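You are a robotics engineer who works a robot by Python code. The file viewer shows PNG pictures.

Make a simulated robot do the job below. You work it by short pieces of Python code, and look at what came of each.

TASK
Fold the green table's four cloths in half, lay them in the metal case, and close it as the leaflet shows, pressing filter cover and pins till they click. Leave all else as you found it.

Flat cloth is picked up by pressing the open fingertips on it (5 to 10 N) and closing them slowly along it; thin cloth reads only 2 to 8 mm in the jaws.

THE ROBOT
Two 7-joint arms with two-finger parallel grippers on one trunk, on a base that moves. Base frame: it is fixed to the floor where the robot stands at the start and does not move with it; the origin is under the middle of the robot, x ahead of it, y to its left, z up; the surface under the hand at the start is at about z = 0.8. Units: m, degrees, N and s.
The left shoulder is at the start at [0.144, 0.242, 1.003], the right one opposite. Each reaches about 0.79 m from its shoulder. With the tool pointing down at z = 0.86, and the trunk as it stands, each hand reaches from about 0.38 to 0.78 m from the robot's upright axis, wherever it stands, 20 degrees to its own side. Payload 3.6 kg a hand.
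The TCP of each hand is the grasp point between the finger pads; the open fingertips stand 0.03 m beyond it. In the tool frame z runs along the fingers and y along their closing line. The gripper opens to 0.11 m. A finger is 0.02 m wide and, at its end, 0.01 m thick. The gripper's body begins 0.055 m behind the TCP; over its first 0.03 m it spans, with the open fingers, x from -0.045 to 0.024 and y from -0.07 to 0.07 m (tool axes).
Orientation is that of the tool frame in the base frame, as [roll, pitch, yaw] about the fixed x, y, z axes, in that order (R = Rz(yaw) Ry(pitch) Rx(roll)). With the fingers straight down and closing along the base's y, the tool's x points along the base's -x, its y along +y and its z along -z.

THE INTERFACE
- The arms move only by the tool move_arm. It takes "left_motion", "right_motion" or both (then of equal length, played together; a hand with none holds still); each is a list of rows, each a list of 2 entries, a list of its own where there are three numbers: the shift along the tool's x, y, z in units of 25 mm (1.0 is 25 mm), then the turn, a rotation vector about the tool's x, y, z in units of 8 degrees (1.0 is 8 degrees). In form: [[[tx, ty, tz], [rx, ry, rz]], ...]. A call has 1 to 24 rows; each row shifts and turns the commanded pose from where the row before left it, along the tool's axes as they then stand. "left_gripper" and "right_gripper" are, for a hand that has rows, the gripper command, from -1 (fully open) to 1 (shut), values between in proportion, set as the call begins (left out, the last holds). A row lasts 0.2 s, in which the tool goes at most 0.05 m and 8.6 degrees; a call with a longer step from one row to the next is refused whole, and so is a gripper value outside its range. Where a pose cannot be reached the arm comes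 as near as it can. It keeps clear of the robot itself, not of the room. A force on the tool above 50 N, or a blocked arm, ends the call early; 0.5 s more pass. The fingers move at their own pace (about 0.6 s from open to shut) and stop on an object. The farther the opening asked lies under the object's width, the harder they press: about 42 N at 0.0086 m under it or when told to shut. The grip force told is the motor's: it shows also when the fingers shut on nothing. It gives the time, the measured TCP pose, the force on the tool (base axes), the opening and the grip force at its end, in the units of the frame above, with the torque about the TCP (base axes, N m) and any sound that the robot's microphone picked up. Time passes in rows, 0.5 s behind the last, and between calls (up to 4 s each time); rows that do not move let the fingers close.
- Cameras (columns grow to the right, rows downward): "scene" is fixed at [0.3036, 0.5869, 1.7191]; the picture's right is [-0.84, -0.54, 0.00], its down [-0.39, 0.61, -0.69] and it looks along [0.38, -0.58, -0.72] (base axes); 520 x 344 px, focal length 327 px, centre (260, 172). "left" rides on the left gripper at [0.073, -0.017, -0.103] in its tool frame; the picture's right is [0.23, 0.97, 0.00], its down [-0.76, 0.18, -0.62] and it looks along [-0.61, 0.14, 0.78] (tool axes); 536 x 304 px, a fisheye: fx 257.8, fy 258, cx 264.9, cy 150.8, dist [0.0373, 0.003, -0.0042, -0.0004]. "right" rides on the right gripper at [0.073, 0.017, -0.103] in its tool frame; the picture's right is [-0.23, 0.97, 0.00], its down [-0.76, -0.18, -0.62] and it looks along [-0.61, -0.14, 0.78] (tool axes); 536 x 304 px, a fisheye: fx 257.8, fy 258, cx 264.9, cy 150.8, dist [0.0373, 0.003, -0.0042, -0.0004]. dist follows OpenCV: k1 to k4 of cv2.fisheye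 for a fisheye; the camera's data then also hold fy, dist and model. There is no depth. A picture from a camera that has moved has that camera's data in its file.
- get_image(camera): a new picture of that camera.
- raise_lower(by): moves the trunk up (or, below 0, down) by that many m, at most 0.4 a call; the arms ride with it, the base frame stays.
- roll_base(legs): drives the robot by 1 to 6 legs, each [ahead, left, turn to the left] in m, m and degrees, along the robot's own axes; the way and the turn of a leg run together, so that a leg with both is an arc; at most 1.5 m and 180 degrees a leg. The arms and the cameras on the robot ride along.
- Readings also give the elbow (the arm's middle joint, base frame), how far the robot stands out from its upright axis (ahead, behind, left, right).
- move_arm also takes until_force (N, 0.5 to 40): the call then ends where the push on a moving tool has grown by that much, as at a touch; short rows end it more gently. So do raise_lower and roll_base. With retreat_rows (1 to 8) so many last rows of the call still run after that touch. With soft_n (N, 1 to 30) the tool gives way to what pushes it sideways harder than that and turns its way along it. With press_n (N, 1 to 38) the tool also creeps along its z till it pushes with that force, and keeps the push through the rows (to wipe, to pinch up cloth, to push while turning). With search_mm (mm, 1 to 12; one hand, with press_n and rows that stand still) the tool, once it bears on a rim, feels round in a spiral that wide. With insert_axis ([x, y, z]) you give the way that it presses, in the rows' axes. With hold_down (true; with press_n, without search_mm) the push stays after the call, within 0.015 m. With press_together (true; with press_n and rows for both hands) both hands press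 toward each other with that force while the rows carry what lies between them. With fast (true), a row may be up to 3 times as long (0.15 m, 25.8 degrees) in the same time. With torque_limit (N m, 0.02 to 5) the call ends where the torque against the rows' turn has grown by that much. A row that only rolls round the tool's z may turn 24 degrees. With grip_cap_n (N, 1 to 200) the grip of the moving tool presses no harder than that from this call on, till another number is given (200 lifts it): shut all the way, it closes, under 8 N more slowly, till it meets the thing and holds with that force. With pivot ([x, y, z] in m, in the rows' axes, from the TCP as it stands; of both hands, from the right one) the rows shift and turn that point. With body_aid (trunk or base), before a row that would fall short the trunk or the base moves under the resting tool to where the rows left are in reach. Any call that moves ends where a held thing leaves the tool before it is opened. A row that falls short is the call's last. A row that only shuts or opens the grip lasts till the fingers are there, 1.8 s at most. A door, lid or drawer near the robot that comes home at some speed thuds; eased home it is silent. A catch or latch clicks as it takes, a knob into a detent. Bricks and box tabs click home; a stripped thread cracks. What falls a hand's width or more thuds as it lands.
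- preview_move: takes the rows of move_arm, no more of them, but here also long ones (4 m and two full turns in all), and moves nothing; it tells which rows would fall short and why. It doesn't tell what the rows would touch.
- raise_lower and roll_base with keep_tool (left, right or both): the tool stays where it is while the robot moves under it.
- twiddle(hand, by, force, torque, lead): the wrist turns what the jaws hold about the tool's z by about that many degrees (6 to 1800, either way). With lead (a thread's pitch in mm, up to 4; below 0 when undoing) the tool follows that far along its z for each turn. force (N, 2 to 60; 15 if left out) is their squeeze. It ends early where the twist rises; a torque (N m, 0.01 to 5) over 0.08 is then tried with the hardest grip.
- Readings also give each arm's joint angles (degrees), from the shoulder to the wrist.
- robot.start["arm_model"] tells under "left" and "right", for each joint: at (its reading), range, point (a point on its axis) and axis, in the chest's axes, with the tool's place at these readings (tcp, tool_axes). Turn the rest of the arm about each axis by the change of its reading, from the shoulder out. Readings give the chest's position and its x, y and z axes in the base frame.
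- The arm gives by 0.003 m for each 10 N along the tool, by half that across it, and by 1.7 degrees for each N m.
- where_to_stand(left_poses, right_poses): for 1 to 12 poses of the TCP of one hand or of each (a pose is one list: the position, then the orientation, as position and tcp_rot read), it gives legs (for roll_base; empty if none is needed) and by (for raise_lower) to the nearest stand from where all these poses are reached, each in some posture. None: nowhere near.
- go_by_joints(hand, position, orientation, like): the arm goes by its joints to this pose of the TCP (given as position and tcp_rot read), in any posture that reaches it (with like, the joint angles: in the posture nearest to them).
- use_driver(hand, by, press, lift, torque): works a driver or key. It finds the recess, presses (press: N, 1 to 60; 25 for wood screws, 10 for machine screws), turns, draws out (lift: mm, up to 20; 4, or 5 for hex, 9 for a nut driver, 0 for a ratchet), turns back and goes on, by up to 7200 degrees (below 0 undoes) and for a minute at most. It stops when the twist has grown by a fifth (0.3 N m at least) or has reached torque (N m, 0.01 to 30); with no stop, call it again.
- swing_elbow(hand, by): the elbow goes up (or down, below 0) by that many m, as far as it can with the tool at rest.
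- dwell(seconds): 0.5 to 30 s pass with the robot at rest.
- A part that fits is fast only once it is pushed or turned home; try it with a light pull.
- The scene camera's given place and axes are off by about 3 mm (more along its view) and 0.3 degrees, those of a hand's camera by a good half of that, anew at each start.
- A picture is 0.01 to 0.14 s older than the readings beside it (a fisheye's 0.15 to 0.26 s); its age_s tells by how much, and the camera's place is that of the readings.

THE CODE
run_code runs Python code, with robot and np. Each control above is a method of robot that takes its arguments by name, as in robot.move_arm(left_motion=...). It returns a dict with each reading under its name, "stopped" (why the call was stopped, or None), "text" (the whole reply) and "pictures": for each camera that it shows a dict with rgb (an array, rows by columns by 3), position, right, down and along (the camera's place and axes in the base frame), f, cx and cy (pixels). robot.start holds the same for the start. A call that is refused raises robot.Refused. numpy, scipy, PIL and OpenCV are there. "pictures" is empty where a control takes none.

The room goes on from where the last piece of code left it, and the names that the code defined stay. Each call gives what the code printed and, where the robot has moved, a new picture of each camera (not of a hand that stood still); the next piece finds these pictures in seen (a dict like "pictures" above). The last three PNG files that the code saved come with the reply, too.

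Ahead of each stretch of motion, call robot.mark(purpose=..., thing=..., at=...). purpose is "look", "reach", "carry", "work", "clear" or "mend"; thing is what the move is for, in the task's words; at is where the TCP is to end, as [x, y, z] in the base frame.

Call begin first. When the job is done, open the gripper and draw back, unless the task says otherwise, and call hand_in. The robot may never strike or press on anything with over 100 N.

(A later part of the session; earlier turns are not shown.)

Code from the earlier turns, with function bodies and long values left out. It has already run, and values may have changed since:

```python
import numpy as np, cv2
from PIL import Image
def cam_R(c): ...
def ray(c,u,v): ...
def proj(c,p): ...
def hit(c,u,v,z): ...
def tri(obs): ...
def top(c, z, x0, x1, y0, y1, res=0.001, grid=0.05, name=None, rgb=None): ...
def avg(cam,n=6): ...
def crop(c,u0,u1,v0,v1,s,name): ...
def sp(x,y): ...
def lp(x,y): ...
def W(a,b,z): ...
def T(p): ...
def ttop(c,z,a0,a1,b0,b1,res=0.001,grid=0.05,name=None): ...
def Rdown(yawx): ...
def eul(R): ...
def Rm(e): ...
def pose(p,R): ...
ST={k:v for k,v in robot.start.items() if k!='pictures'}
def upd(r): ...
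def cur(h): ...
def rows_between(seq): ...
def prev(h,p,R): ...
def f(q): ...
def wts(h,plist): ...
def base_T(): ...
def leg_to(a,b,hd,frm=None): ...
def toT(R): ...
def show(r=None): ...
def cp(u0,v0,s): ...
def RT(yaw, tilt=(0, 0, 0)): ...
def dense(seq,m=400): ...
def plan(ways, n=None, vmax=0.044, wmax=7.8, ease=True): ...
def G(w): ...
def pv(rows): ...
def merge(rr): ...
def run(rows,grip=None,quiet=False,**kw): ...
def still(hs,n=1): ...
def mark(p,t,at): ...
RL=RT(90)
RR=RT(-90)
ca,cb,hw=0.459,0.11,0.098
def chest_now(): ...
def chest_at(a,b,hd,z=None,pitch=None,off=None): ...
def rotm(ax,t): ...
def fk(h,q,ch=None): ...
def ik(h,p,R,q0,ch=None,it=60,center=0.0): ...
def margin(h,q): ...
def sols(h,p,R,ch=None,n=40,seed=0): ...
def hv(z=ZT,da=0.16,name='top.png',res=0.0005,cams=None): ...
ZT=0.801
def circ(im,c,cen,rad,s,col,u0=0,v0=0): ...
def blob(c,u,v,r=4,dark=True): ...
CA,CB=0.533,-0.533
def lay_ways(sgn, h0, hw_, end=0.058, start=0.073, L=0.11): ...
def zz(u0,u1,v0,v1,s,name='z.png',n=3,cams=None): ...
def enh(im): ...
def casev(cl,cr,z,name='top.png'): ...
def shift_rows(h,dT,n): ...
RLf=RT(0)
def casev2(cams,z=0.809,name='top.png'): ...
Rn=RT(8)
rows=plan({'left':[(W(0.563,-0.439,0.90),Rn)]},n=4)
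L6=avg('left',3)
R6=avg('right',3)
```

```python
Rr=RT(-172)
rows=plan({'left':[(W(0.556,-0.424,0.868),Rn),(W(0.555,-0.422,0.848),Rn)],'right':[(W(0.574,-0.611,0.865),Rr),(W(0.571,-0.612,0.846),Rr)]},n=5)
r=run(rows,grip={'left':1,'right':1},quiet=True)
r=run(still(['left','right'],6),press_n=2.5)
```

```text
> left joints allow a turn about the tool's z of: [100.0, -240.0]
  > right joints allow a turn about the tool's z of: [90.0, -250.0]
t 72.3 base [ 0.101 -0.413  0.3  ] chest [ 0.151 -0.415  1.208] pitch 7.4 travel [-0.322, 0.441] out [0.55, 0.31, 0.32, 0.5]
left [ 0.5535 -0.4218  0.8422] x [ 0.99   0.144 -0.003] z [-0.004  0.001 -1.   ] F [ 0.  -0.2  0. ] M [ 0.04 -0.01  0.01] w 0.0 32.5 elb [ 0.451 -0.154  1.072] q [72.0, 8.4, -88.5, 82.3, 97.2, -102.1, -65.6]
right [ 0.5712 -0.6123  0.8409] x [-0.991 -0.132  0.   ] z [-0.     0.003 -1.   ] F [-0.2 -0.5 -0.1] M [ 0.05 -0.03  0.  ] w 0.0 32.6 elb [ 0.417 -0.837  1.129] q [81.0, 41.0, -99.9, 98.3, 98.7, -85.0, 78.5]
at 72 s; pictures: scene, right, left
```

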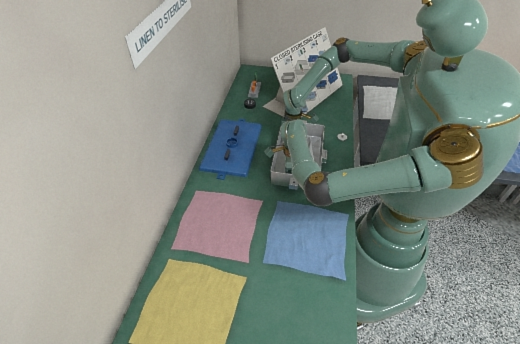

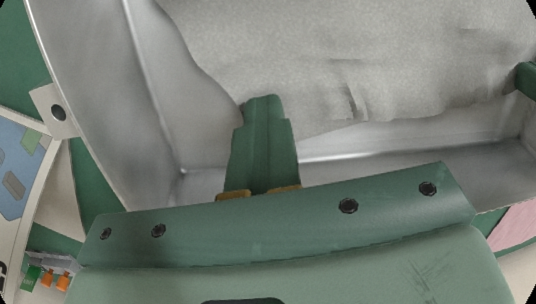

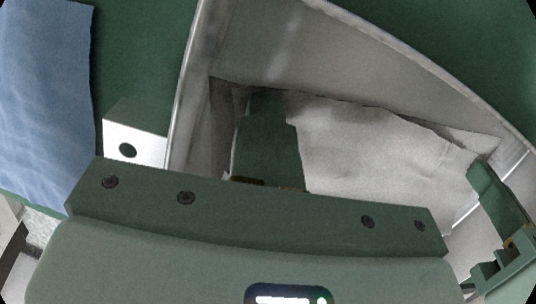

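```python
r=run({'left':[[[0,0,0.08],[0,0,0]]]+[[[0,0,0],[0,0,0]]]*5},press_n=2,hold_down=True,quiet=True)
r=run({'right':[[[0,0,0.08],[0,0,0]]]+[[[0,0,0],[0,0,0]]]*3},press_n=7)
if T(ST['left_force'])[2]>1.0 and T(ST['right_force'])[2]>4:
    r=run({'right':shift_rows('right',[-0.010,-0.024,0],6)},press_n=7)
L6=avg('left',3); R6=avg('right',3); casev2([L6,R6])
```

```text
> right joints allow a turn about the tool's z of: [90.0, -250.0]
t 75.0 base [ 0.101 -0.413  0.3  ] chest [ 0.151 -0.415  1.208] pitch 7.4 travel [-0.322, 0.441] out [0.55, 0.31, 0.32, 0.5]
left [ 0.5538 -0.4218  0.8401] x [ 0.99   0.144 -0.002] z [-0.002  0.001 -1.   ] F [-0.1 -0.1  1.8] M [-0.01 -0.03  0.01] w 0.0 32.5 elb [ 0.451 -0.155  1.071] q [71.7, 8.2, -88.5, 81.9, 96.8, -101.8, -66.1]
right [ 0.5712 -0.6121  0.837 ] x [-0.991 -0.131 -0.003] z [ 0.003  0.002 -1.   ] F [-0.5 -0.9  9.1] M [-0.02 -0.05 -0.01] w 0.0 32.3 elb [ 0.417 -0.836  1.126] q [80.4, 40.8, -99.8, 97.8, 98.0, -84.5, 78.2]
  > right joints allow a turn about the tool's z of: [90.0, -250.0]
t 76.6 base [ 0.101 -0.413  0.3  ] chest [ 0.151 -0.415  1.208] pitch 7.4 travel [-0.322, 0.441] out [0.55, 0.31, 0.32, 0.52]
left [ 0.5539 -0.422   0.8402] x [ 0.99   0.144 -0.003] z [-0.003 -0.001 -1.   ] F [-0.1 -1.6  1.6] M [-0.04 -0.02  0.01] w 0.0 31.9 elb [ 0.451 -0.155  1.071] q [71.7, 8.2, -88.5, 81.9, 96.8, -101.7, -66.1]
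right [ 0.5614 -0.6339  0.8368] x [-0.991 -0.132 -0.003] z [ 0.002  0.009 -1.   ] F [0.7 2.8 7.5] M [ 0.09 -0.02  0.  ] w 0.0 32.2 elb [ 0.402 -0.855  1.129] q [79.9, 45.2, -99.7, 100.8, 97.1, -83.6, 76.5]
at 77 s; pictures: scene, right, top.png
```

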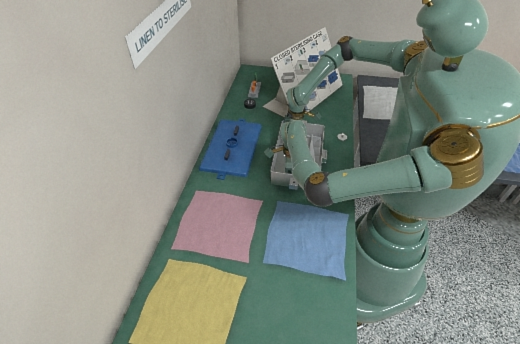

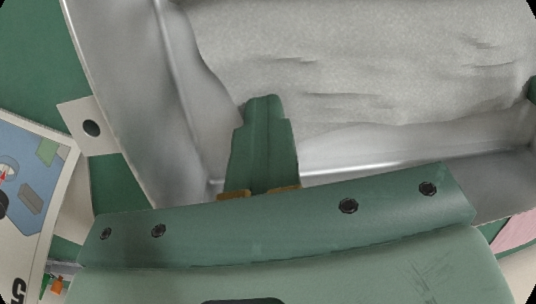

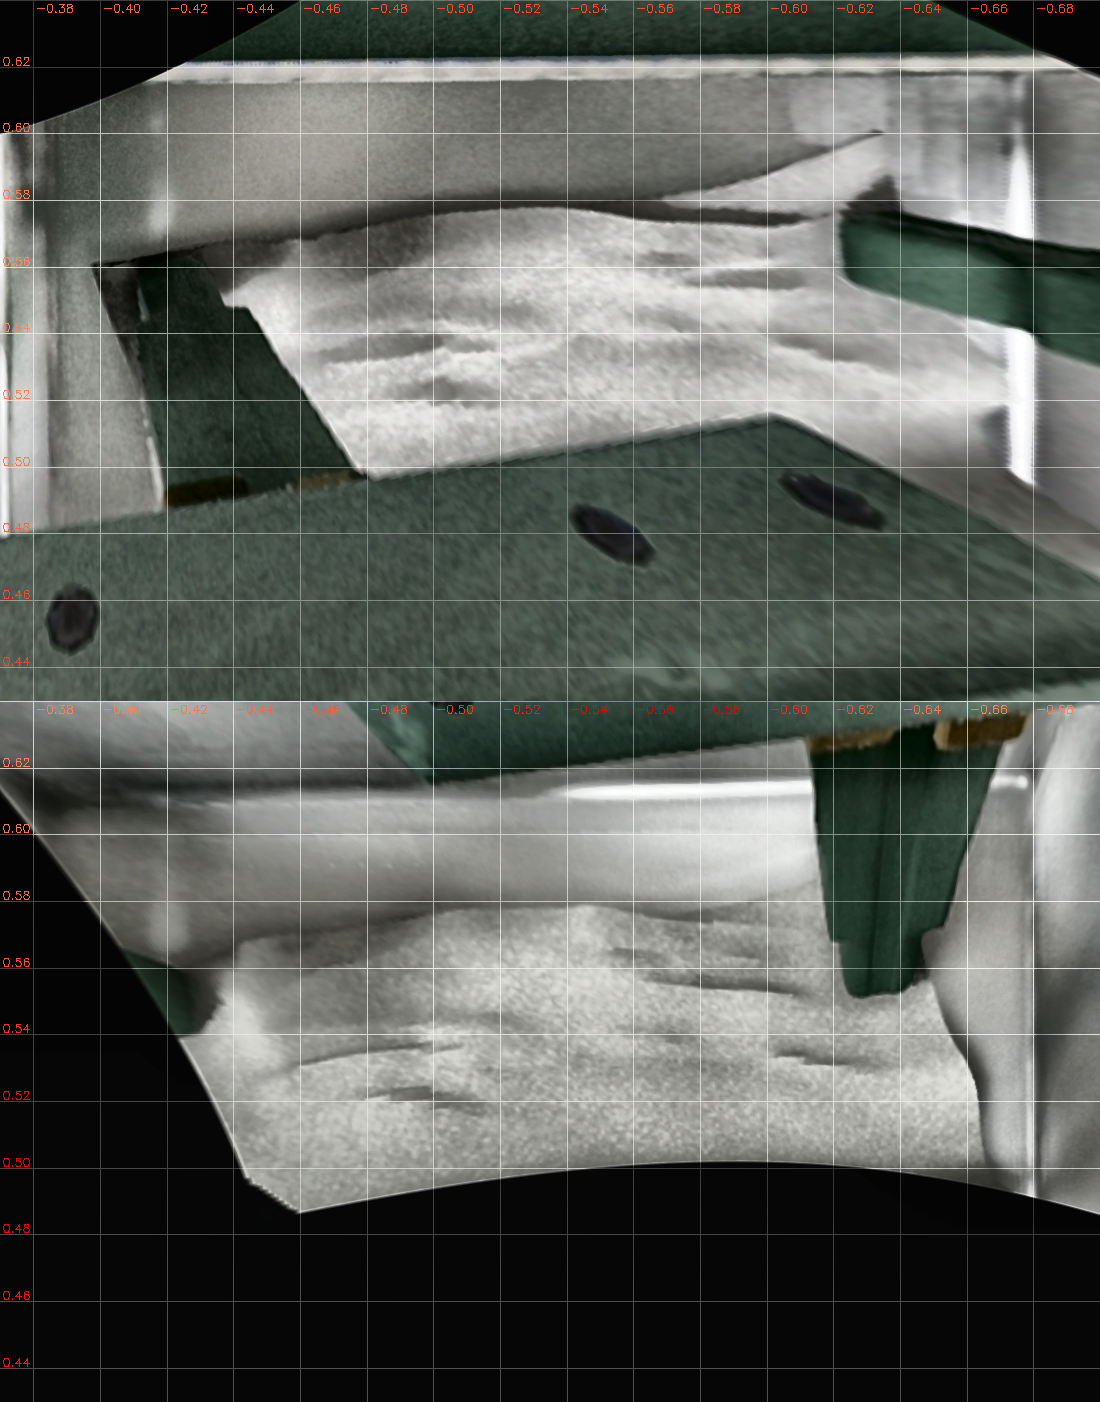

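```python
tl,tr=T(cur('left')[0]),T(cur('right')[0])
mark('clear','white cloth',W(0.53,-0.425,0.95))
rows=plan({'left':[(W(tl[0],tl[1],0.87),Rn),(W(0.55,-0.422,0.925),RT(25)),(W(0.53,-0.425,0.95),RL)],'right':[(W(tr[0],tr[1],0.87),Rr),(W(0.555,-0.63,0.925),RT(-155)),(W(0.53,-0.621,0.95),RR)]})
n=len(rows['left']); print(pv(rows))
r=run({h:v[:3] for h,v in rows.items()},quiet=True)
r=run({h:v[3:] for h,v in rows.items()},grip={'left':G(0.05),'right':G(0.05)})
L6=avg('left',3); R6=avg('right',3); casev2([L6,R6])
```

```text
(13, 'every row is in reach')
  > left joints allow a turn about the tool's z of: [220.0, -190.0]
  > right joints allow a turn about the tool's z of: [170.0, -190.0]
t 80.3 base [ 0.101 -0.413  0.3  ] chest [ 0.152 -0.415  1.208] pitch 7.4 travel [-0.322, 0.441] out [0.48, 0.31, 0.32, 0.53]
left [ 0.5301 -0.4253  0.9485] x [-0.003  1.     0.002] z [ 0.002  0.002 -1.   ] F [ 0.1 -0.1 -0.2] M [0.03 0.01 0.01] w 0.0503 0.1 elb [ 0.48  -0.143  1.181] q [93.6, 10.2, -97.7, 96.0, 115.4, -98.8, 26.3]
right [ 0.5293 -0.6222  0.9473] x [ 0.007 -1.     0.007] z [ 0.004 -0.007 -1.   ] F [-0.4 -0.1 -0.1] M [ 0.01 -0.05  0.  ] w 0.0496 0.2 elb [ 0.394 -0.875  1.167] q [87.5, 50.1, -91.0, 117.0, 112.3, -103.3, 9.8]
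at 80 s; pictures: scene, right, left, top.png
```

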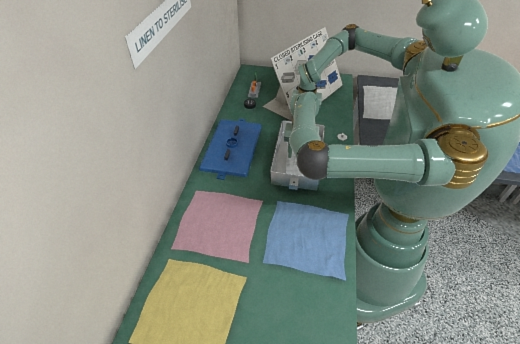

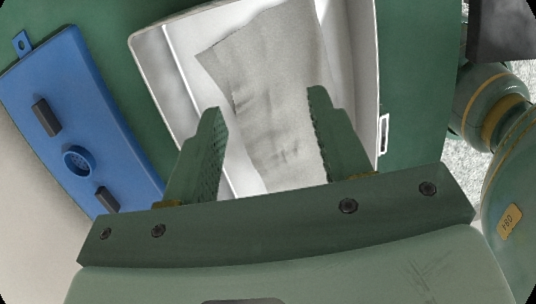

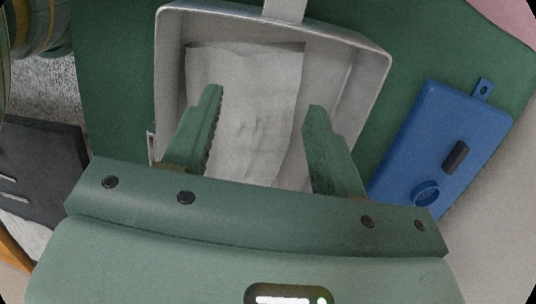

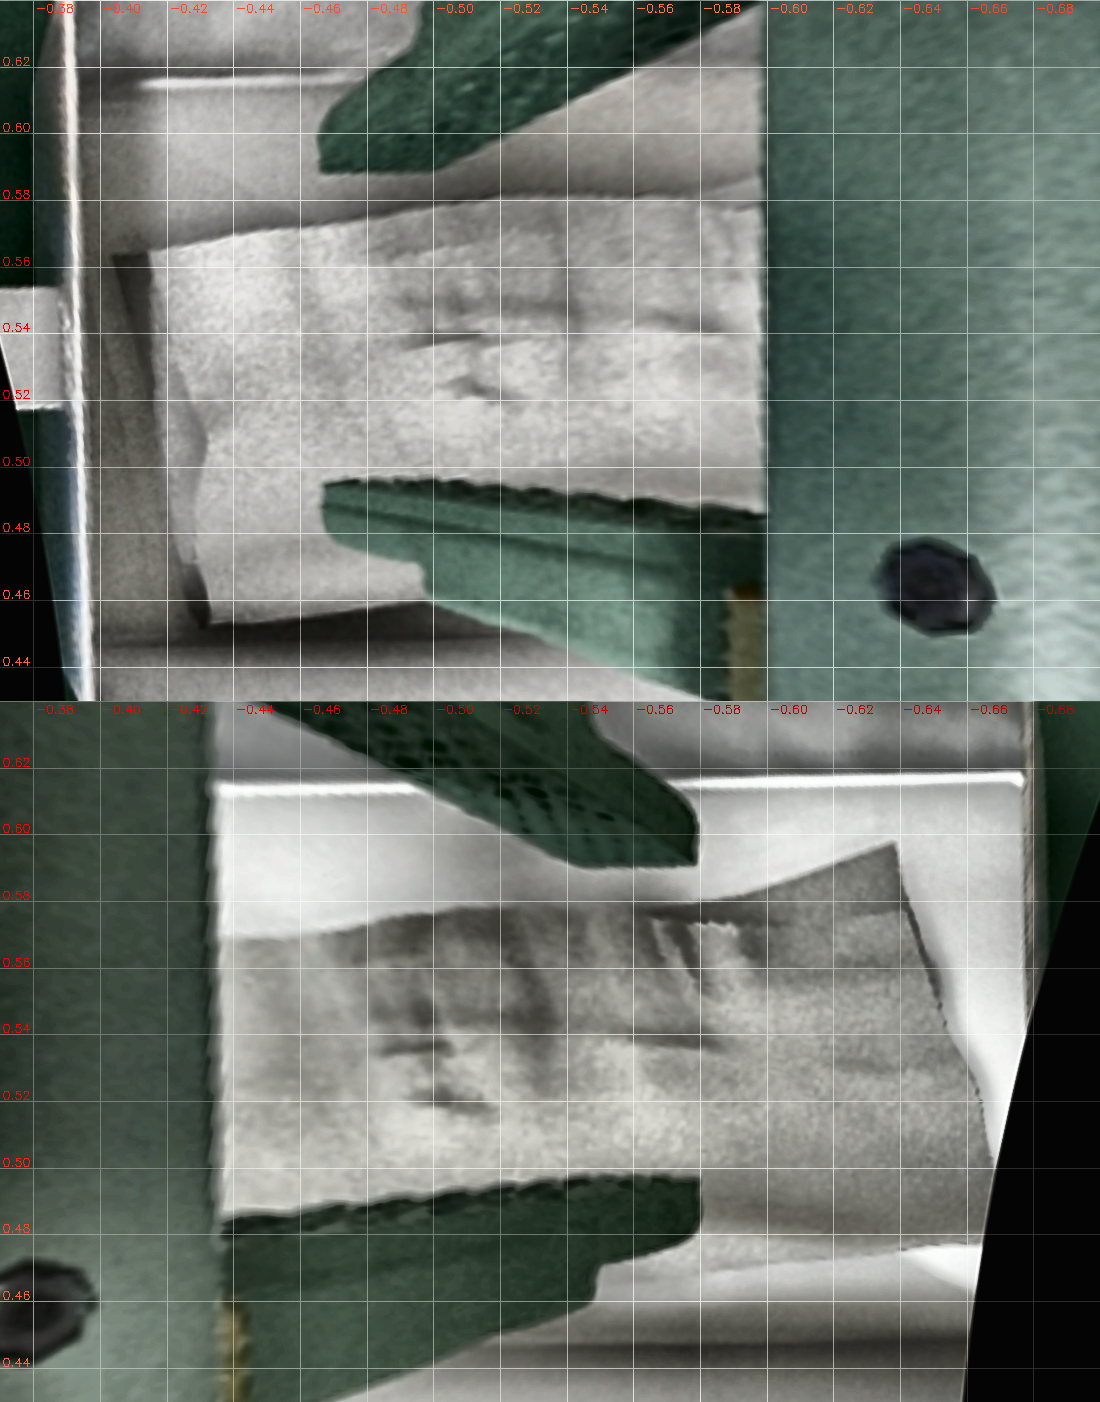

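```python
S6=avg('scene',6)
ttop(S6,0.806,0.3,0.93,-0.34,0.28,res=0.0006,grid=0.02,name='top.png')
ca,cb=0.454,-0.175
rows=plan({'left':[(W(0.49,-0.25,0.945),RL),(W(ca,cb+hw,0.90),RL),(W(ca,cb+hw,0.86),RL)],'right':[(W(0.49,-0.446,0.945),RR),(W(ca,cb-hw,0.90),RR),(W(ca,cb-hw,0.86),RR)]})
print(pv(rows))
for z in(0.83,1.05):
  for h,b,R in[('left',cb+hw,RL),('right',cb-hw,RR)]:
    q,e,pts_=ik(h,W(ca,b,z),R,ST[h+'_joint angles'],center=10); print(h,z,np.round(q),round(e,4),round(margin(h,q)),np.round(T(pts_[3]),2))
```

```text
(14, 'every row is in reach')
left 0.83 [ 58.  72. -82. 119.  88. -84. -15.] 0.0 25 [0.27 0.11 1.13]
right 0.83 [  65.  -12.  -91.   75.   92. -106.   33.] 0.0 11 [ 0.42 -0.56  1.05]
left 1.05 [ 102.   79.  -88.  131.  134. -116.    0.] 0.0 13 [0.25 0.13 1.21]
right 1.05 [ 104.  -12.  -90.   87.  131. -109.   44.] 0.0 11 [ 0.47 -0.56  1.24]
at 80 s; pictures: scene, top.png
```

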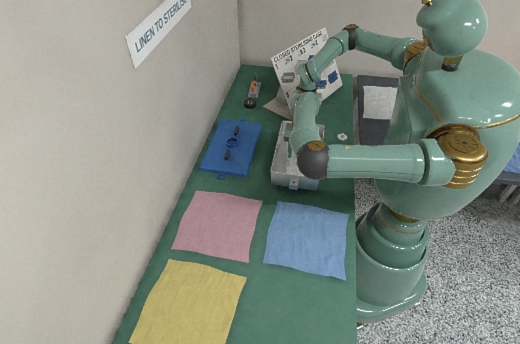

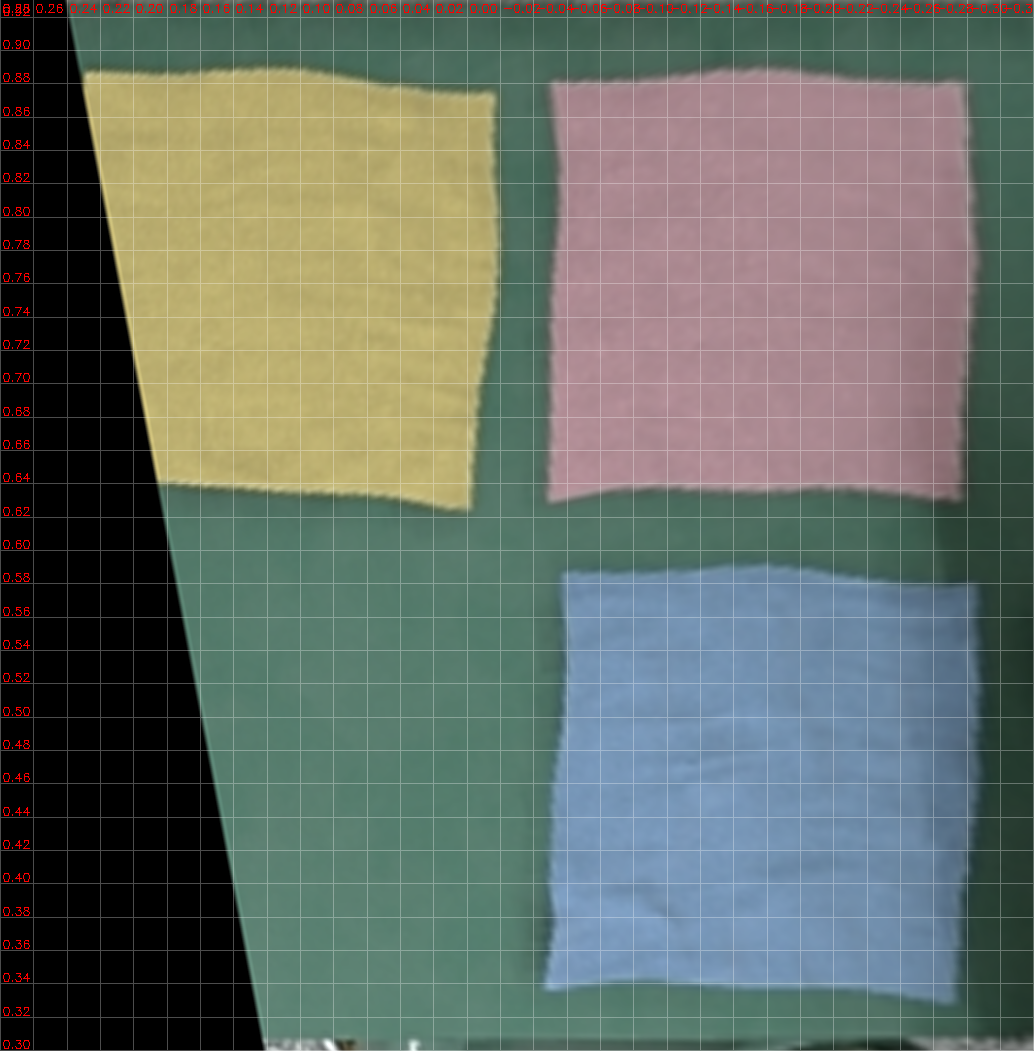

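```python
cb=-0.174; RLb=RT(88); RRb=RT(-92)
mark('reach','blue cloth',W(0.456,cb+hw,0.831))
rows=plan({'left':[(W(0.49,-0.25,0.945),RL),(W(0.46,cb+hw-0.02,0.91),RLb),(W(0.456,cb+hw,0.85),RLb)],'right':[(W(0.485,-0.446,0.945),RR),(W(0.455,cb-hw-0.02,0.925),RRb),(W(0.450,cb-hw,0.85),RRb)]})
r=run(rows,grip={'left':G(0.04),'right':G(0.04)})
hv(ZT)
```

```text
> left joints allow a turn about the tool's z of: [150.0, -180.0]
  > right joints allow a turn about the tool's z of: [140.0, -210.0]
t 83.4 base [ 0.101 -0.413  0.3  ] chest [ 0.151 -0.414  1.208] pitch 7.4 travel [-0.322, 0.441] out [0.42, 0.31, 0.6, 0.3]
left [ 0.4572 -0.0748  0.8506] x [0.037 0.999 0.005] z [-0.003  0.005 -1.   ] F [ 0.2 -0.1  0. ] M [0.02 0.03 0.01] w 0.0401 0.0 elb [0.277 0.118 1.157] q [75.8, 72.7, -99.3, 121.0, 91.1, -81.3, -16.2]
right [ 0.4519 -0.2714  0.8499] x [-0.037 -0.999 -0.002] z [ 0.     0.002 -1.   ] F [-0.4 -0.  -0.3] M [ 0.01 -0.06  0.01] w 0.0405 0.0 elb [ 0.449 -0.555  1.102] q [78.0, -13.3, -101.8, 78.0, 101.4, -95.1, 36.1]
at 83 s; pictures: scene, right, left, top.png
```

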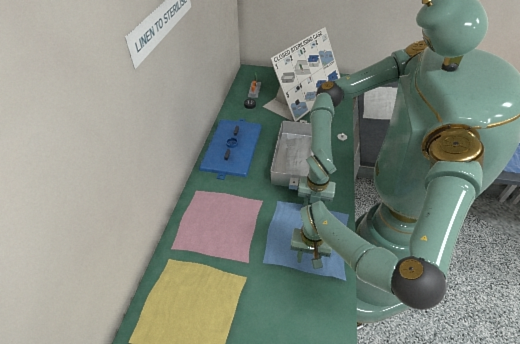

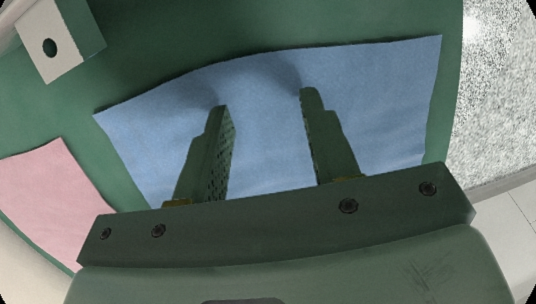

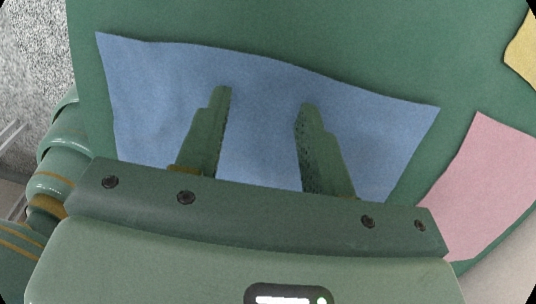

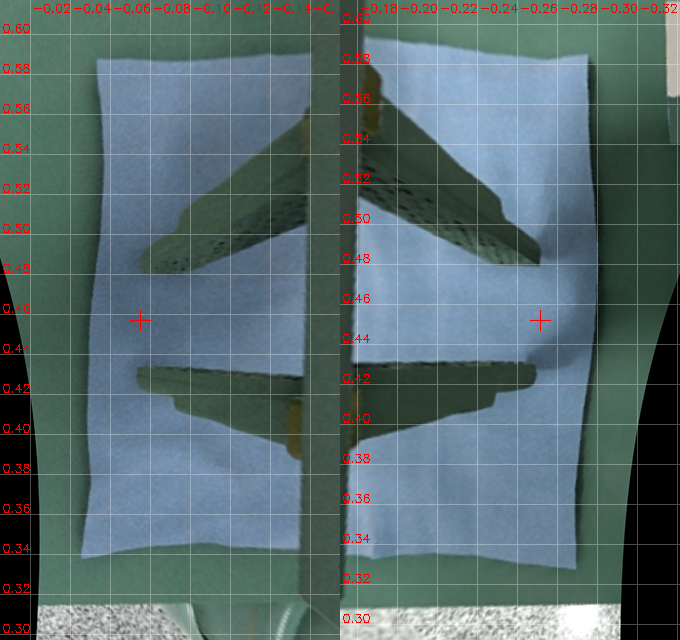

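```python
def press_pinch(dl,dr,F=7,ql=None):
    Z=[[[0,0,0],[0,0,0]]]
    r=run({'left':shift_rows('left',dl,2)+Z*6,'right':shift_rows('right',dr,2)+Z*6},press_n=F)
    if min(T(ST['left_force'])[2],T(ST['right_force'])[2])<4.5:
        r=run(still(['left','right'],4),press_n=F)
press_pinch([0,0,-0.011],[-0.002,0,-0.011])
pre={h:avg(h,2) for h in('left','right')}; hv(ZT,cams=pre,name='before.png')
mark('work','blue cloth',cur('left')[0])
r=run(still(['left','right'],6),grip={'left':1,'right':1},press_n=7,grip_cap_n=25)
hv(ZT)
```

```text
> left joints allow a turn about the tool's z of: [150.0, -190.0]
  > right joints allow a turn about the tool's z of: [140.0, -200.0]
t 85.1 base [ 0.101 -0.413  0.3  ] chest [ 0.15  -0.415  1.209] pitch 7.4 travel [-0.322, 0.441] out [0.42, 0.31, 0.6, 0.31]
left [ 0.4574 -0.0752  0.8311] x [0.037 0.999 0.007] z [ 0.002  0.007 -1.   ] F [0.6 1.3 6.7] M [ 0.07 -0.08  0.02] w 0.0401 0.0 elb [0.28  0.114 1.149] q [73.2, 71.2, -99.8, 118.8, 87.7, -78.2, -16.8]
right [ 0.4489 -0.2716  0.8307] x [-0.037 -0.999  0.   ] z [ 0.002 -0.    -1.   ] F [-0.5 -0.9  6.9] M [-0.07 -0.14 -0.03] w 0.0401 0.1 elb [ 0.444 -0.553  1.09 ] q [75.5, -13.7, -103.0, 76.1, 98.6, -93.4, 34.8]
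  > left joints allow a turn about the tool's z of: [150.0, -190.0]
  > right joints allow a turn about the tool's z of: [140.0, -200.0]
t 88.2 base [ 0.101 -0.413  0.3  ] chest [ 0.151 -0.415  1.209] pitch 7.4 travel [-0.322, 0.441] out [0.42, 0.31, 0.6, 0.31]
left [ 0.4578 -0.0757  0.8311] x [0.04  0.999 0.003] z [ 0.     0.003 -1.   ] F [0.5 1.2 6.3] M [ 0.09 -0.06 -0.01] w 0.0022 26.0 elb [0.28  0.114 1.149] q [73.1, 71.1, -99.6, 118.7, 87.9, -78.2, -17.2]
right [ 0.4496 -0.271   0.8307] x [-0.037 -0.999 -0.002] z [ 0.007  0.001 -1.   ] F [ 1.1 -1.4  8.6] M [-0.02 -0.11 -0.01] w 0.0022 25.6 elb [ 0.444 -0.552  1.09 ] q [75.5, -13.8, -103.0, 76.0, 98.4, -93.3, 34.9]
at 88 s; pictures: scene, right, left, before.png, top.png
```

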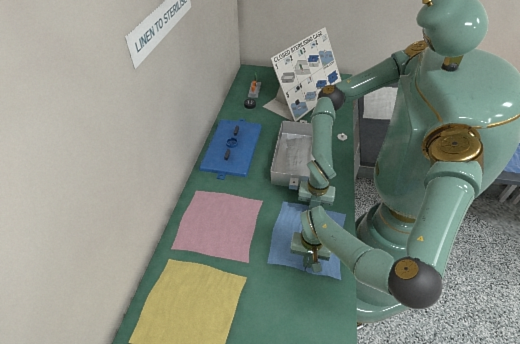

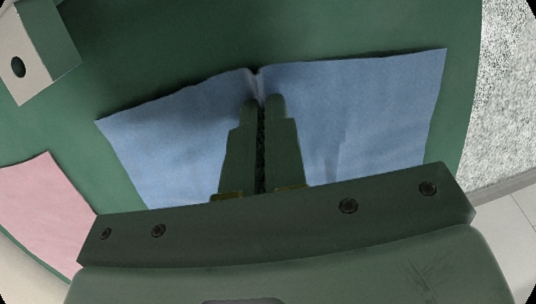

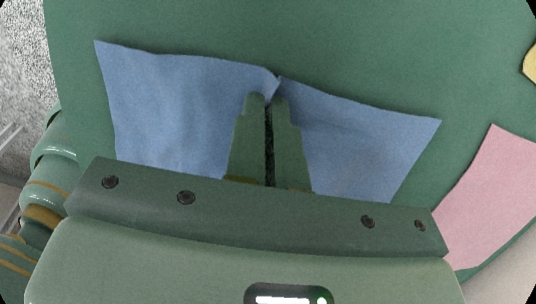

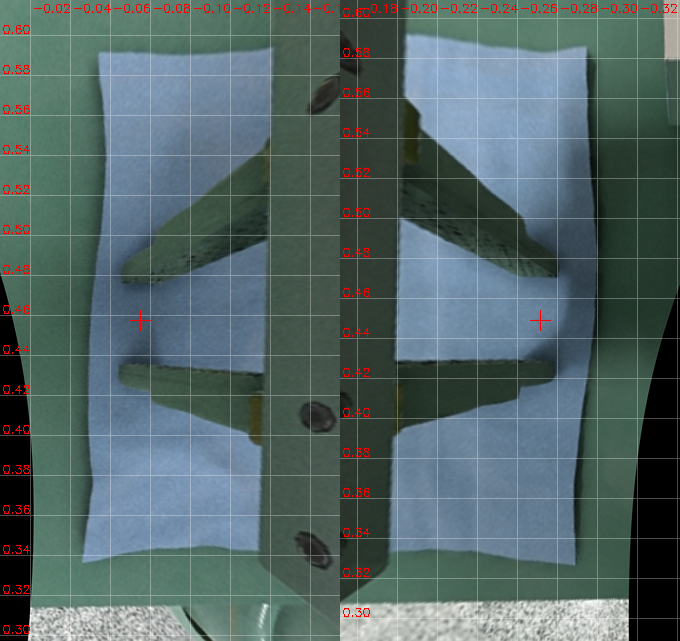

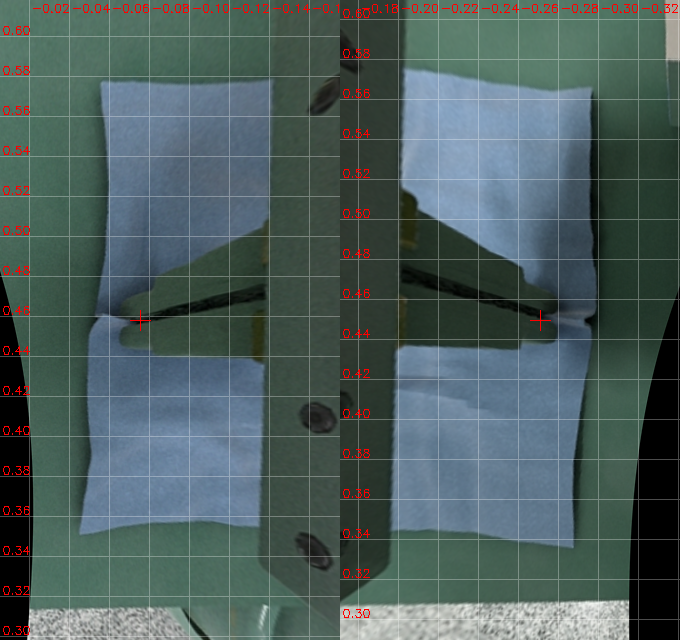

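```python
tl,tr=T(cur('left')[0]),T(cur('right')[0]); hw2=np.linalg.norm((tl-tr)[:2])/2; print(hw2)
def both(a,b,z,yaw=0,h=None):
    h=hw2 if h is None else h; t=np.radians(yaw)
    return (W(a-h*np.sin(t),b+h*np.cos(t),z),RT(90+yaw)),(W(a+h*np.sin(t),b-h*np.cos(t),z),RT(-90+yaw))
def ways2(lst):
    x=[both(*l) for l in lst]; return {'left':[v[0] for v in x],'right':[v[1] for v in x]}
m=(tl+tr)/2; yw=-np.degrees(np.arctan2(tl[0]-tr[0],tl[1]-tr[1])); print(m,yw)
rows=plan(ways2([(m[0],m[1],0.93,yw),(m[0]+0.003,m[1]-0.02,1.025,yw),(0.47,m[1]-0.12,1.05,0),(0.485,CB+0.03,1.05,0),(0.482,CB,1.043,0)]),vmax=0.032)
print(pv(rows))
mark('carry','blue cloth',W(0.586,CB+hw2,0.852))
r=run(rows)
zz(180,360,0,150,5)
```

```text
0.0977696527558526
[ 0.45365703 -0.17336408  0.8309    ] -2.4047843852897675
(22, 'every row is in reach')
  > left joints allow a turn about the tool's z of: [240.0, -180.0]
  > right joints allow a turn about the tool's z of: [180.0, -230.0]
t 92.9 base [ 0.101 -0.412  0.3  ] chest [ 0.151 -0.415  1.209] pitch 7.4 travel [-0.322, 0.441] out [0.45, 0.31, 0.32, 0.55]
left [ 0.4814 -0.4354  1.0414] x [0.005 1.    0.002] z [-0.003  0.002 -1.   ] F [-0.2 -2.  -0.3] M [-0.04 -0.02 -0.01] w 0.0022 25.5 elb [ 0.477 -0.145  1.249] q [105.5, 9.8, -93.4, 105.8, 129.8, -103.8, 37.2]
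right [ 0.4821 -0.6311  1.0396] x [-0.    -1.     0.002] z [-0.01  -0.002 -1.   ] F [-0.1  1.7 -0.6] M [ 0.06 -0.01 -0.02] w 0.0022 25.7 elb [ 0.373 -0.897  1.208] q [97.1, 55.9, -84.7, 128.7, 132.1, -115.8, 21.9]
at 94 s; pictures: scene, right, left, z.png
```

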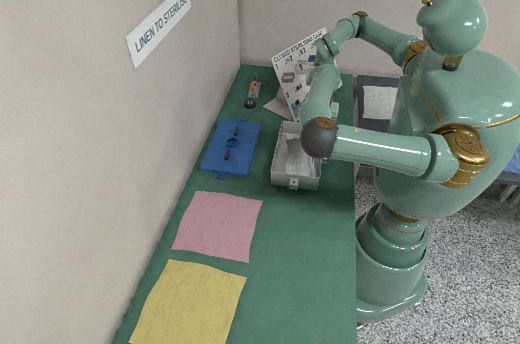

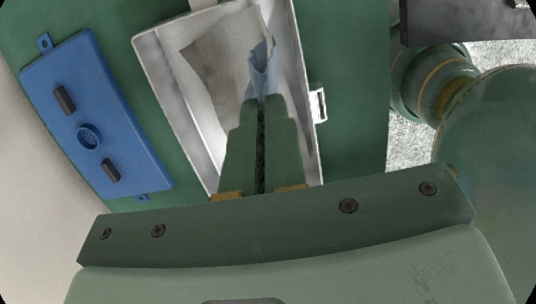

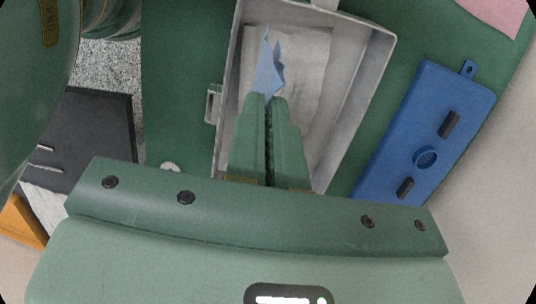

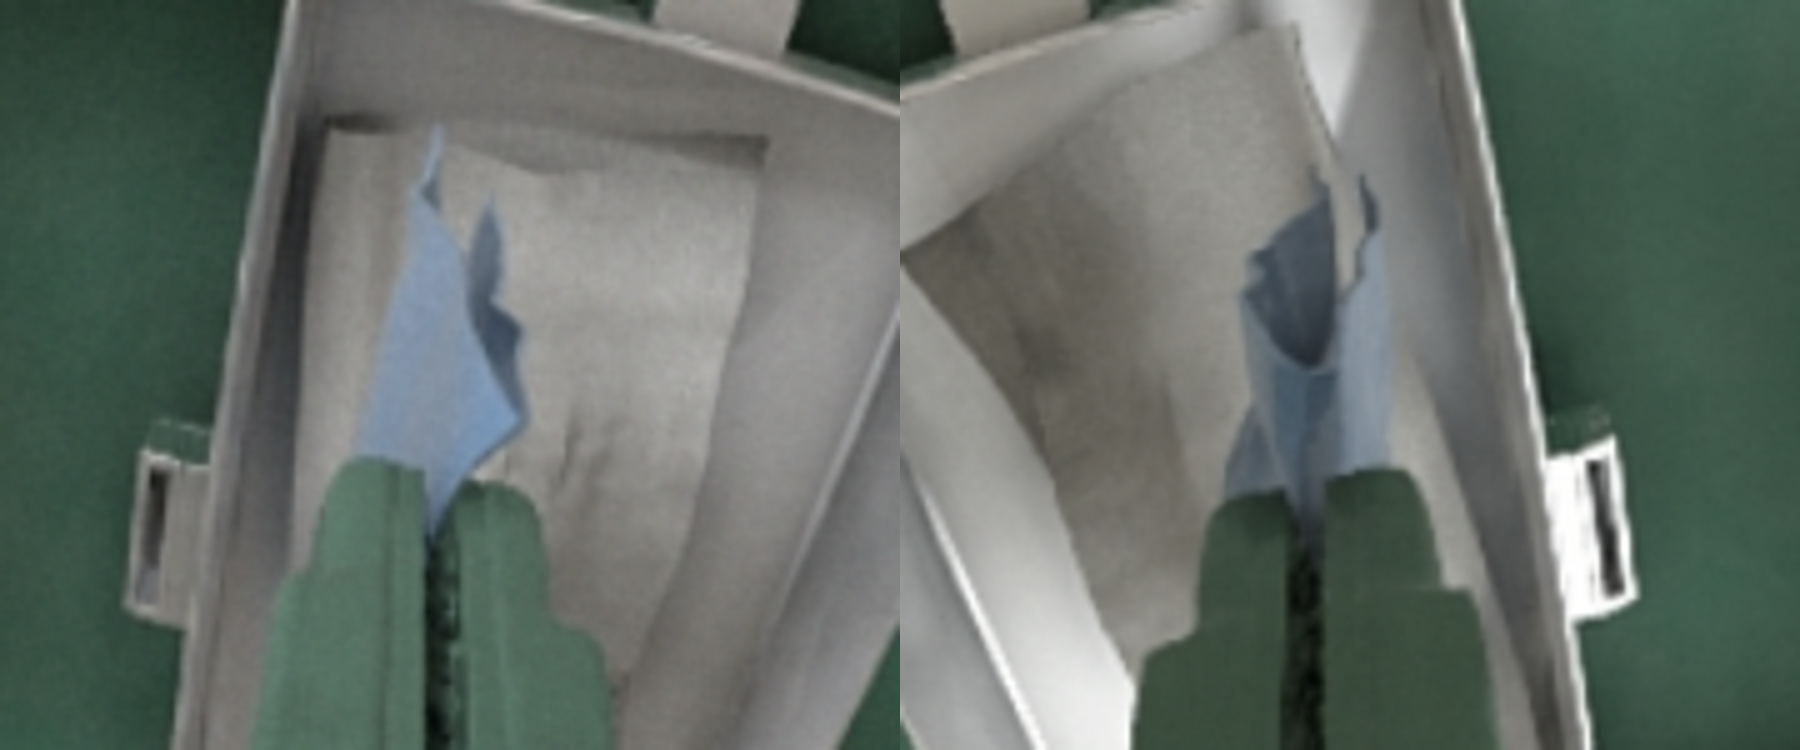

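```python
def lay(sgn,h0,L=0.113,start=0.072,end=0.055,b=CB,n1=5,n2=11):
    a0=CA-sgn*start; a1=CA+sgn*end
    p1=[(a0+sgn*0.010,L+0.045),(a0,L+0.011)]
    p2=[(a0+sgn*0.015,L-0.005),(a0+sgn*0.04,L-0.022),(a0+sgn*0.073,L-0.051),(a0+sgn*0.105,L-0.082),(a1,0.010)]
    r1=plan(ways2([(a,b,h0+h+0.03) for a,h in p1]),n=n1)
    sv={k:ST[k] for k in('left_position','left_tcp_rot','right_position','right_tcp_rot')}
    e=both(a0,b,h0+p1[-1][1]+0.03)
    for h,x in zip(('left','right'),e): ST[h+'_position']=x[0]; ST[h+'_tcp_rot']=eul(x[1])
    r2=plan(ways2([(a,b,h0+h+0.03) for a,h in p2]),n=n2)
    ST.update(sv)
    return {h:r1[h]+r2[h] for h in r1}
hw2-=0.0012
rows=lay(+1,0.812); print(pv(rows))
r=run(rows)
L6=avg('left',3); R6=avg('right',3); casev(L6,R6,0.813)
```

```text
(16, 'every row is in reach')
  > left joints allow a turn about the tool's z of: [180.0, -190.0]
  > right joints allow a turn about the tool's z of: [180.0, -160.0]
t 97.3 base [ 0.101 -0.413  0.3  ] chest [ 0.151 -0.415  1.209] pitch 7.4 travel [-0.322, 0.441] out [0.54, 0.31, 0.3, 0.5]
left [ 0.5898 -0.4353  0.8518] x [-0.003  1.    -0.007] z [ 0.002 -0.007 -1.   ] F [-0.1 -1.6 -0.1] M [-0.01 -0.02 -0.01] w 0.0022 26.0 elb [ 0.465 -0.18   1.109] q [79.7, 3.5, -95.9, 71.4, 102.8, -92.7, 7.7]
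right [ 0.5888 -0.63    0.8522] x [-0.005 -1.    -0.002] z [ 0.003  0.002 -1.   ] F [-0.2  1.2 -0.1] M [ 0.06 -0.02  0.  ] w 0.0022 26.0 elb [ 0.4   -0.844  1.101] q [71.5, 42.4, -83.9, 95.5, 98.7, -96.1, -6.3]
at 97 s; pictures: scene, right, left, top.png
```

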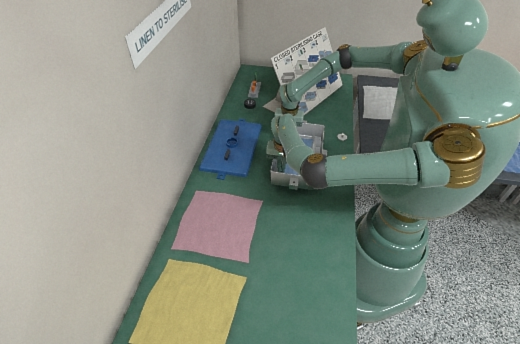

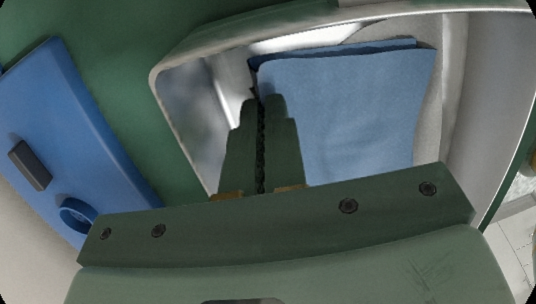

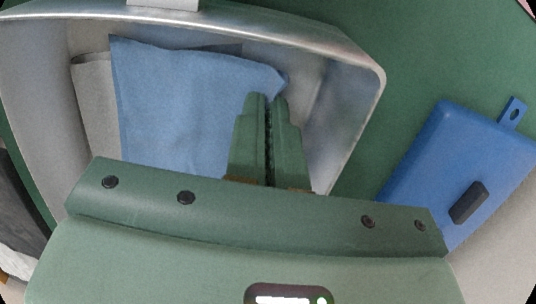

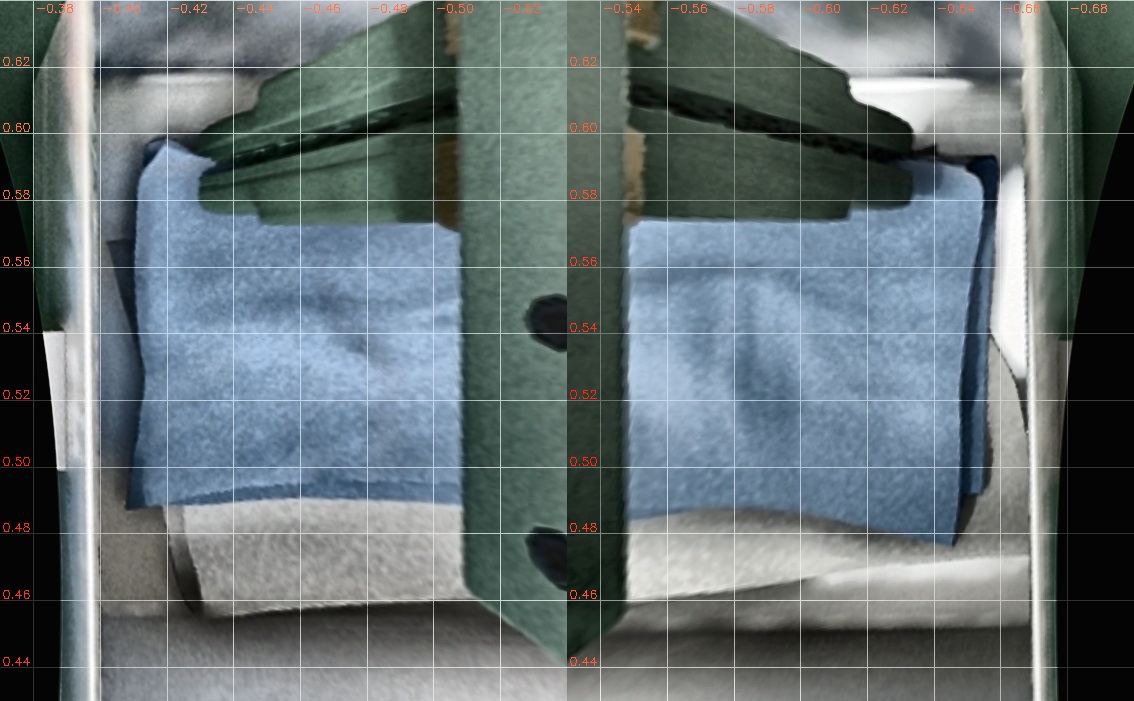

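```python
def release_rise(thing,a_to):
    tl,tr=T(cur('left')[0]),T(cur('right')[0])
    mark('clear',thing,W(a_to,tl[1],0.94))
    r=run(still(['left','right'],1),grip={'left':G(0.014),'right':G(0.014)},quiet=True)
    rows=plan({'left':[(W(tl[0],tl[1],tl[2]+0.04),RL),(W(a_to,CB+hw,0.94),RL)],'right':[(W(tr[0],tr[1],tr[2]+0.04),RR),(W(a_to,CB-hw,0.94),RR)]},n=5)
    return run(rows)
release_rise('blue cloth',0.60)
L6=avg('left',2); R6=avg('right',2); casev2([L6,R6],0.814)
mark('reach','pink cloth',W(0.765,-0.075,0.831))
r=upd(robot.roll_base(legs=[leg_to(0.165,-0.2,0.0)])); show(r)
```

```text
> left joints allow a turn about the tool's z of: [190.0, -190.0]
  > right joints allow a turn about the tool's z of: [180.0, -180.0]
t 99.6 base [ 0.101 -0.413  0.3  ] chest [ 0.151 -0.415  1.209] pitch 7.4 travel [-0.322, 0.441] out [0.55, 0.31, 0.31, 0.51]
left [ 0.5997 -0.4352  0.9402] x [-0.003  1.     0.002] z [-0.     0.002 -1.   ] F [-0.2  0.1 -0.3] M [ 0.   -0.02  0.01] w 0.0143 0.0 elb [ 0.479 -0.174  1.162] q [89.4, 4.7, -93.0, 75.5, 114.8, -101.9, 12.7]
right [ 0.6    -0.6305  0.9403] x [ 0.003 -1.     0.002] z [-0.003 -0.002 -1.   ] F [-0.2 -0.2 -0.5] M [ 0.02 -0.03  0.  ] w 0.0143 0.0 elb [ 0.412 -0.849  1.147] q [82.3, 43.7, -83.2, 98.7, 112.9, -107.0, -1.1]
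t 101.8 base [ 0.164 -0.203  0.1  ] chest [ 0.214 -0.204  1.209] pitch 7.4 travel [-0.323, 0.44] out [0.55, 0.28, 0.3, 0.51]
left [ 0.6627 -0.226   0.9397] x [-0.     1.     0.002] z [ 0.     0.002 -1.   ] F [-0.2 -0.2 -0.1] M [ 0.02 -0.02  0.  ] w 0.0143 0.1 elb [0.542 0.036 1.162] q [89.3, 4.6, -93.0, 75.4, 114.8, -101.9, 12.6]
right [ 0.6623 -0.4212  0.9403] x [-0.002 -1.     0.002] z [-0.003 -0.002 -1.   ] F [-0.4 -0.1 -0.4] M [-0.01 -0.04  0.  ] w 0.0143 0.1 elb [ 0.473 -0.639  1.147] q [82.3, 43.7, -83.2, 98.7, 112.8, -107.0, -1.1]
at 102 s; pictures: scene, right, left, top.png
```

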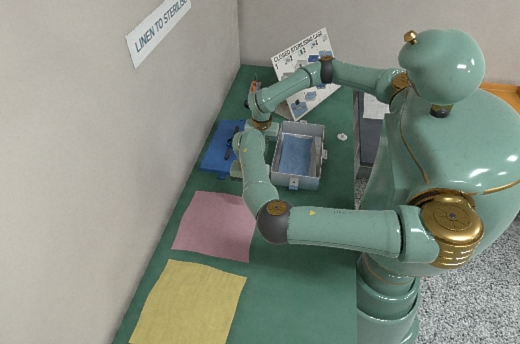

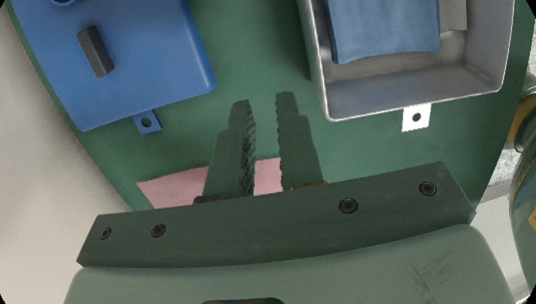

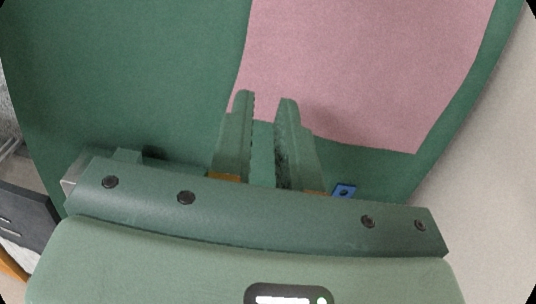

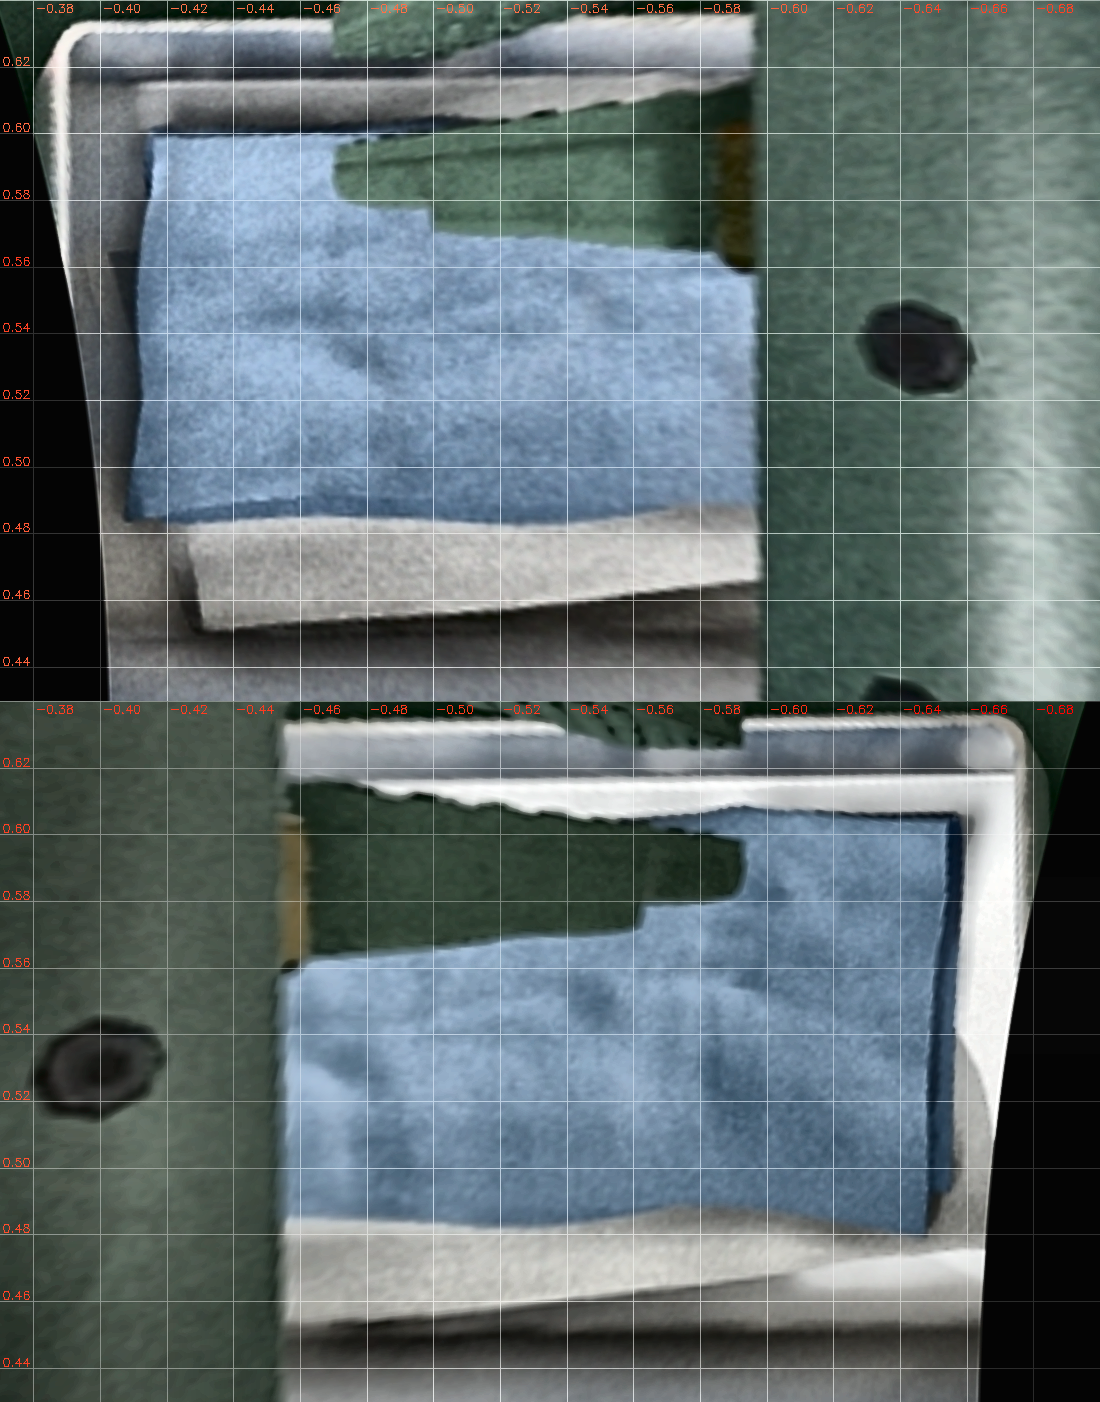

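```python
R7=avg('right',3)
cb=-0.175
rows=plan({'left':[(W(0.735,cb+hw-0.04,0.915),RL),(W(0.764,cb+hw,0.85),RL)],'right':[(W(0.73,cb-hw-0.04,0.915),RR),(W(0.755,cb-hw,0.85),RR)]},n=7)
print(pv(rows))
r=run(rows,grip={'left':G(0.04),'right':G(0.04)})
hv(ZT)
```

```text
(7, 'every row is in reach')
  > left joints allow a turn about the tool's z of: [150.0, -200.0]
  > right joints allow a turn about the tool's z of: [190.0, -150.0]
t 103.8 base [ 0.164 -0.203  0.1  ] chest [ 0.214 -0.204  1.21 ] pitch 7.4 travel [-0.323, 0.44] out [0.65, 0.28, 0.35, 0.32]
left [ 0.7641 -0.0769  0.8501] x [0.002 1.    0.002] z [-0.002  0.002 -1.   ] F [ 0.1 -0.3 -0.2] M [0.04 0.01 0.  ] w 0.0401 0.2 elb [0.527 0.075 1.109] q [78.6, 11.8, -86.8, 49.6, 104.1, -93.0, -23.8]
right [ 0.7548 -0.2727  0.8498] x [ 0.002 -1.     0.005] z [-0.002 -0.005 -1.   ] F [-0.5  0.1  0. ] M [-0.02 -0.08  0.  ] w 0.0401 0.0 elb [ 0.528 -0.442  1.099] q [76.5, 5.1, -82.4, 47.2, 99.9, -96.2, -18.2]
at 104 s; pictures: scene, right, left, top.png
```

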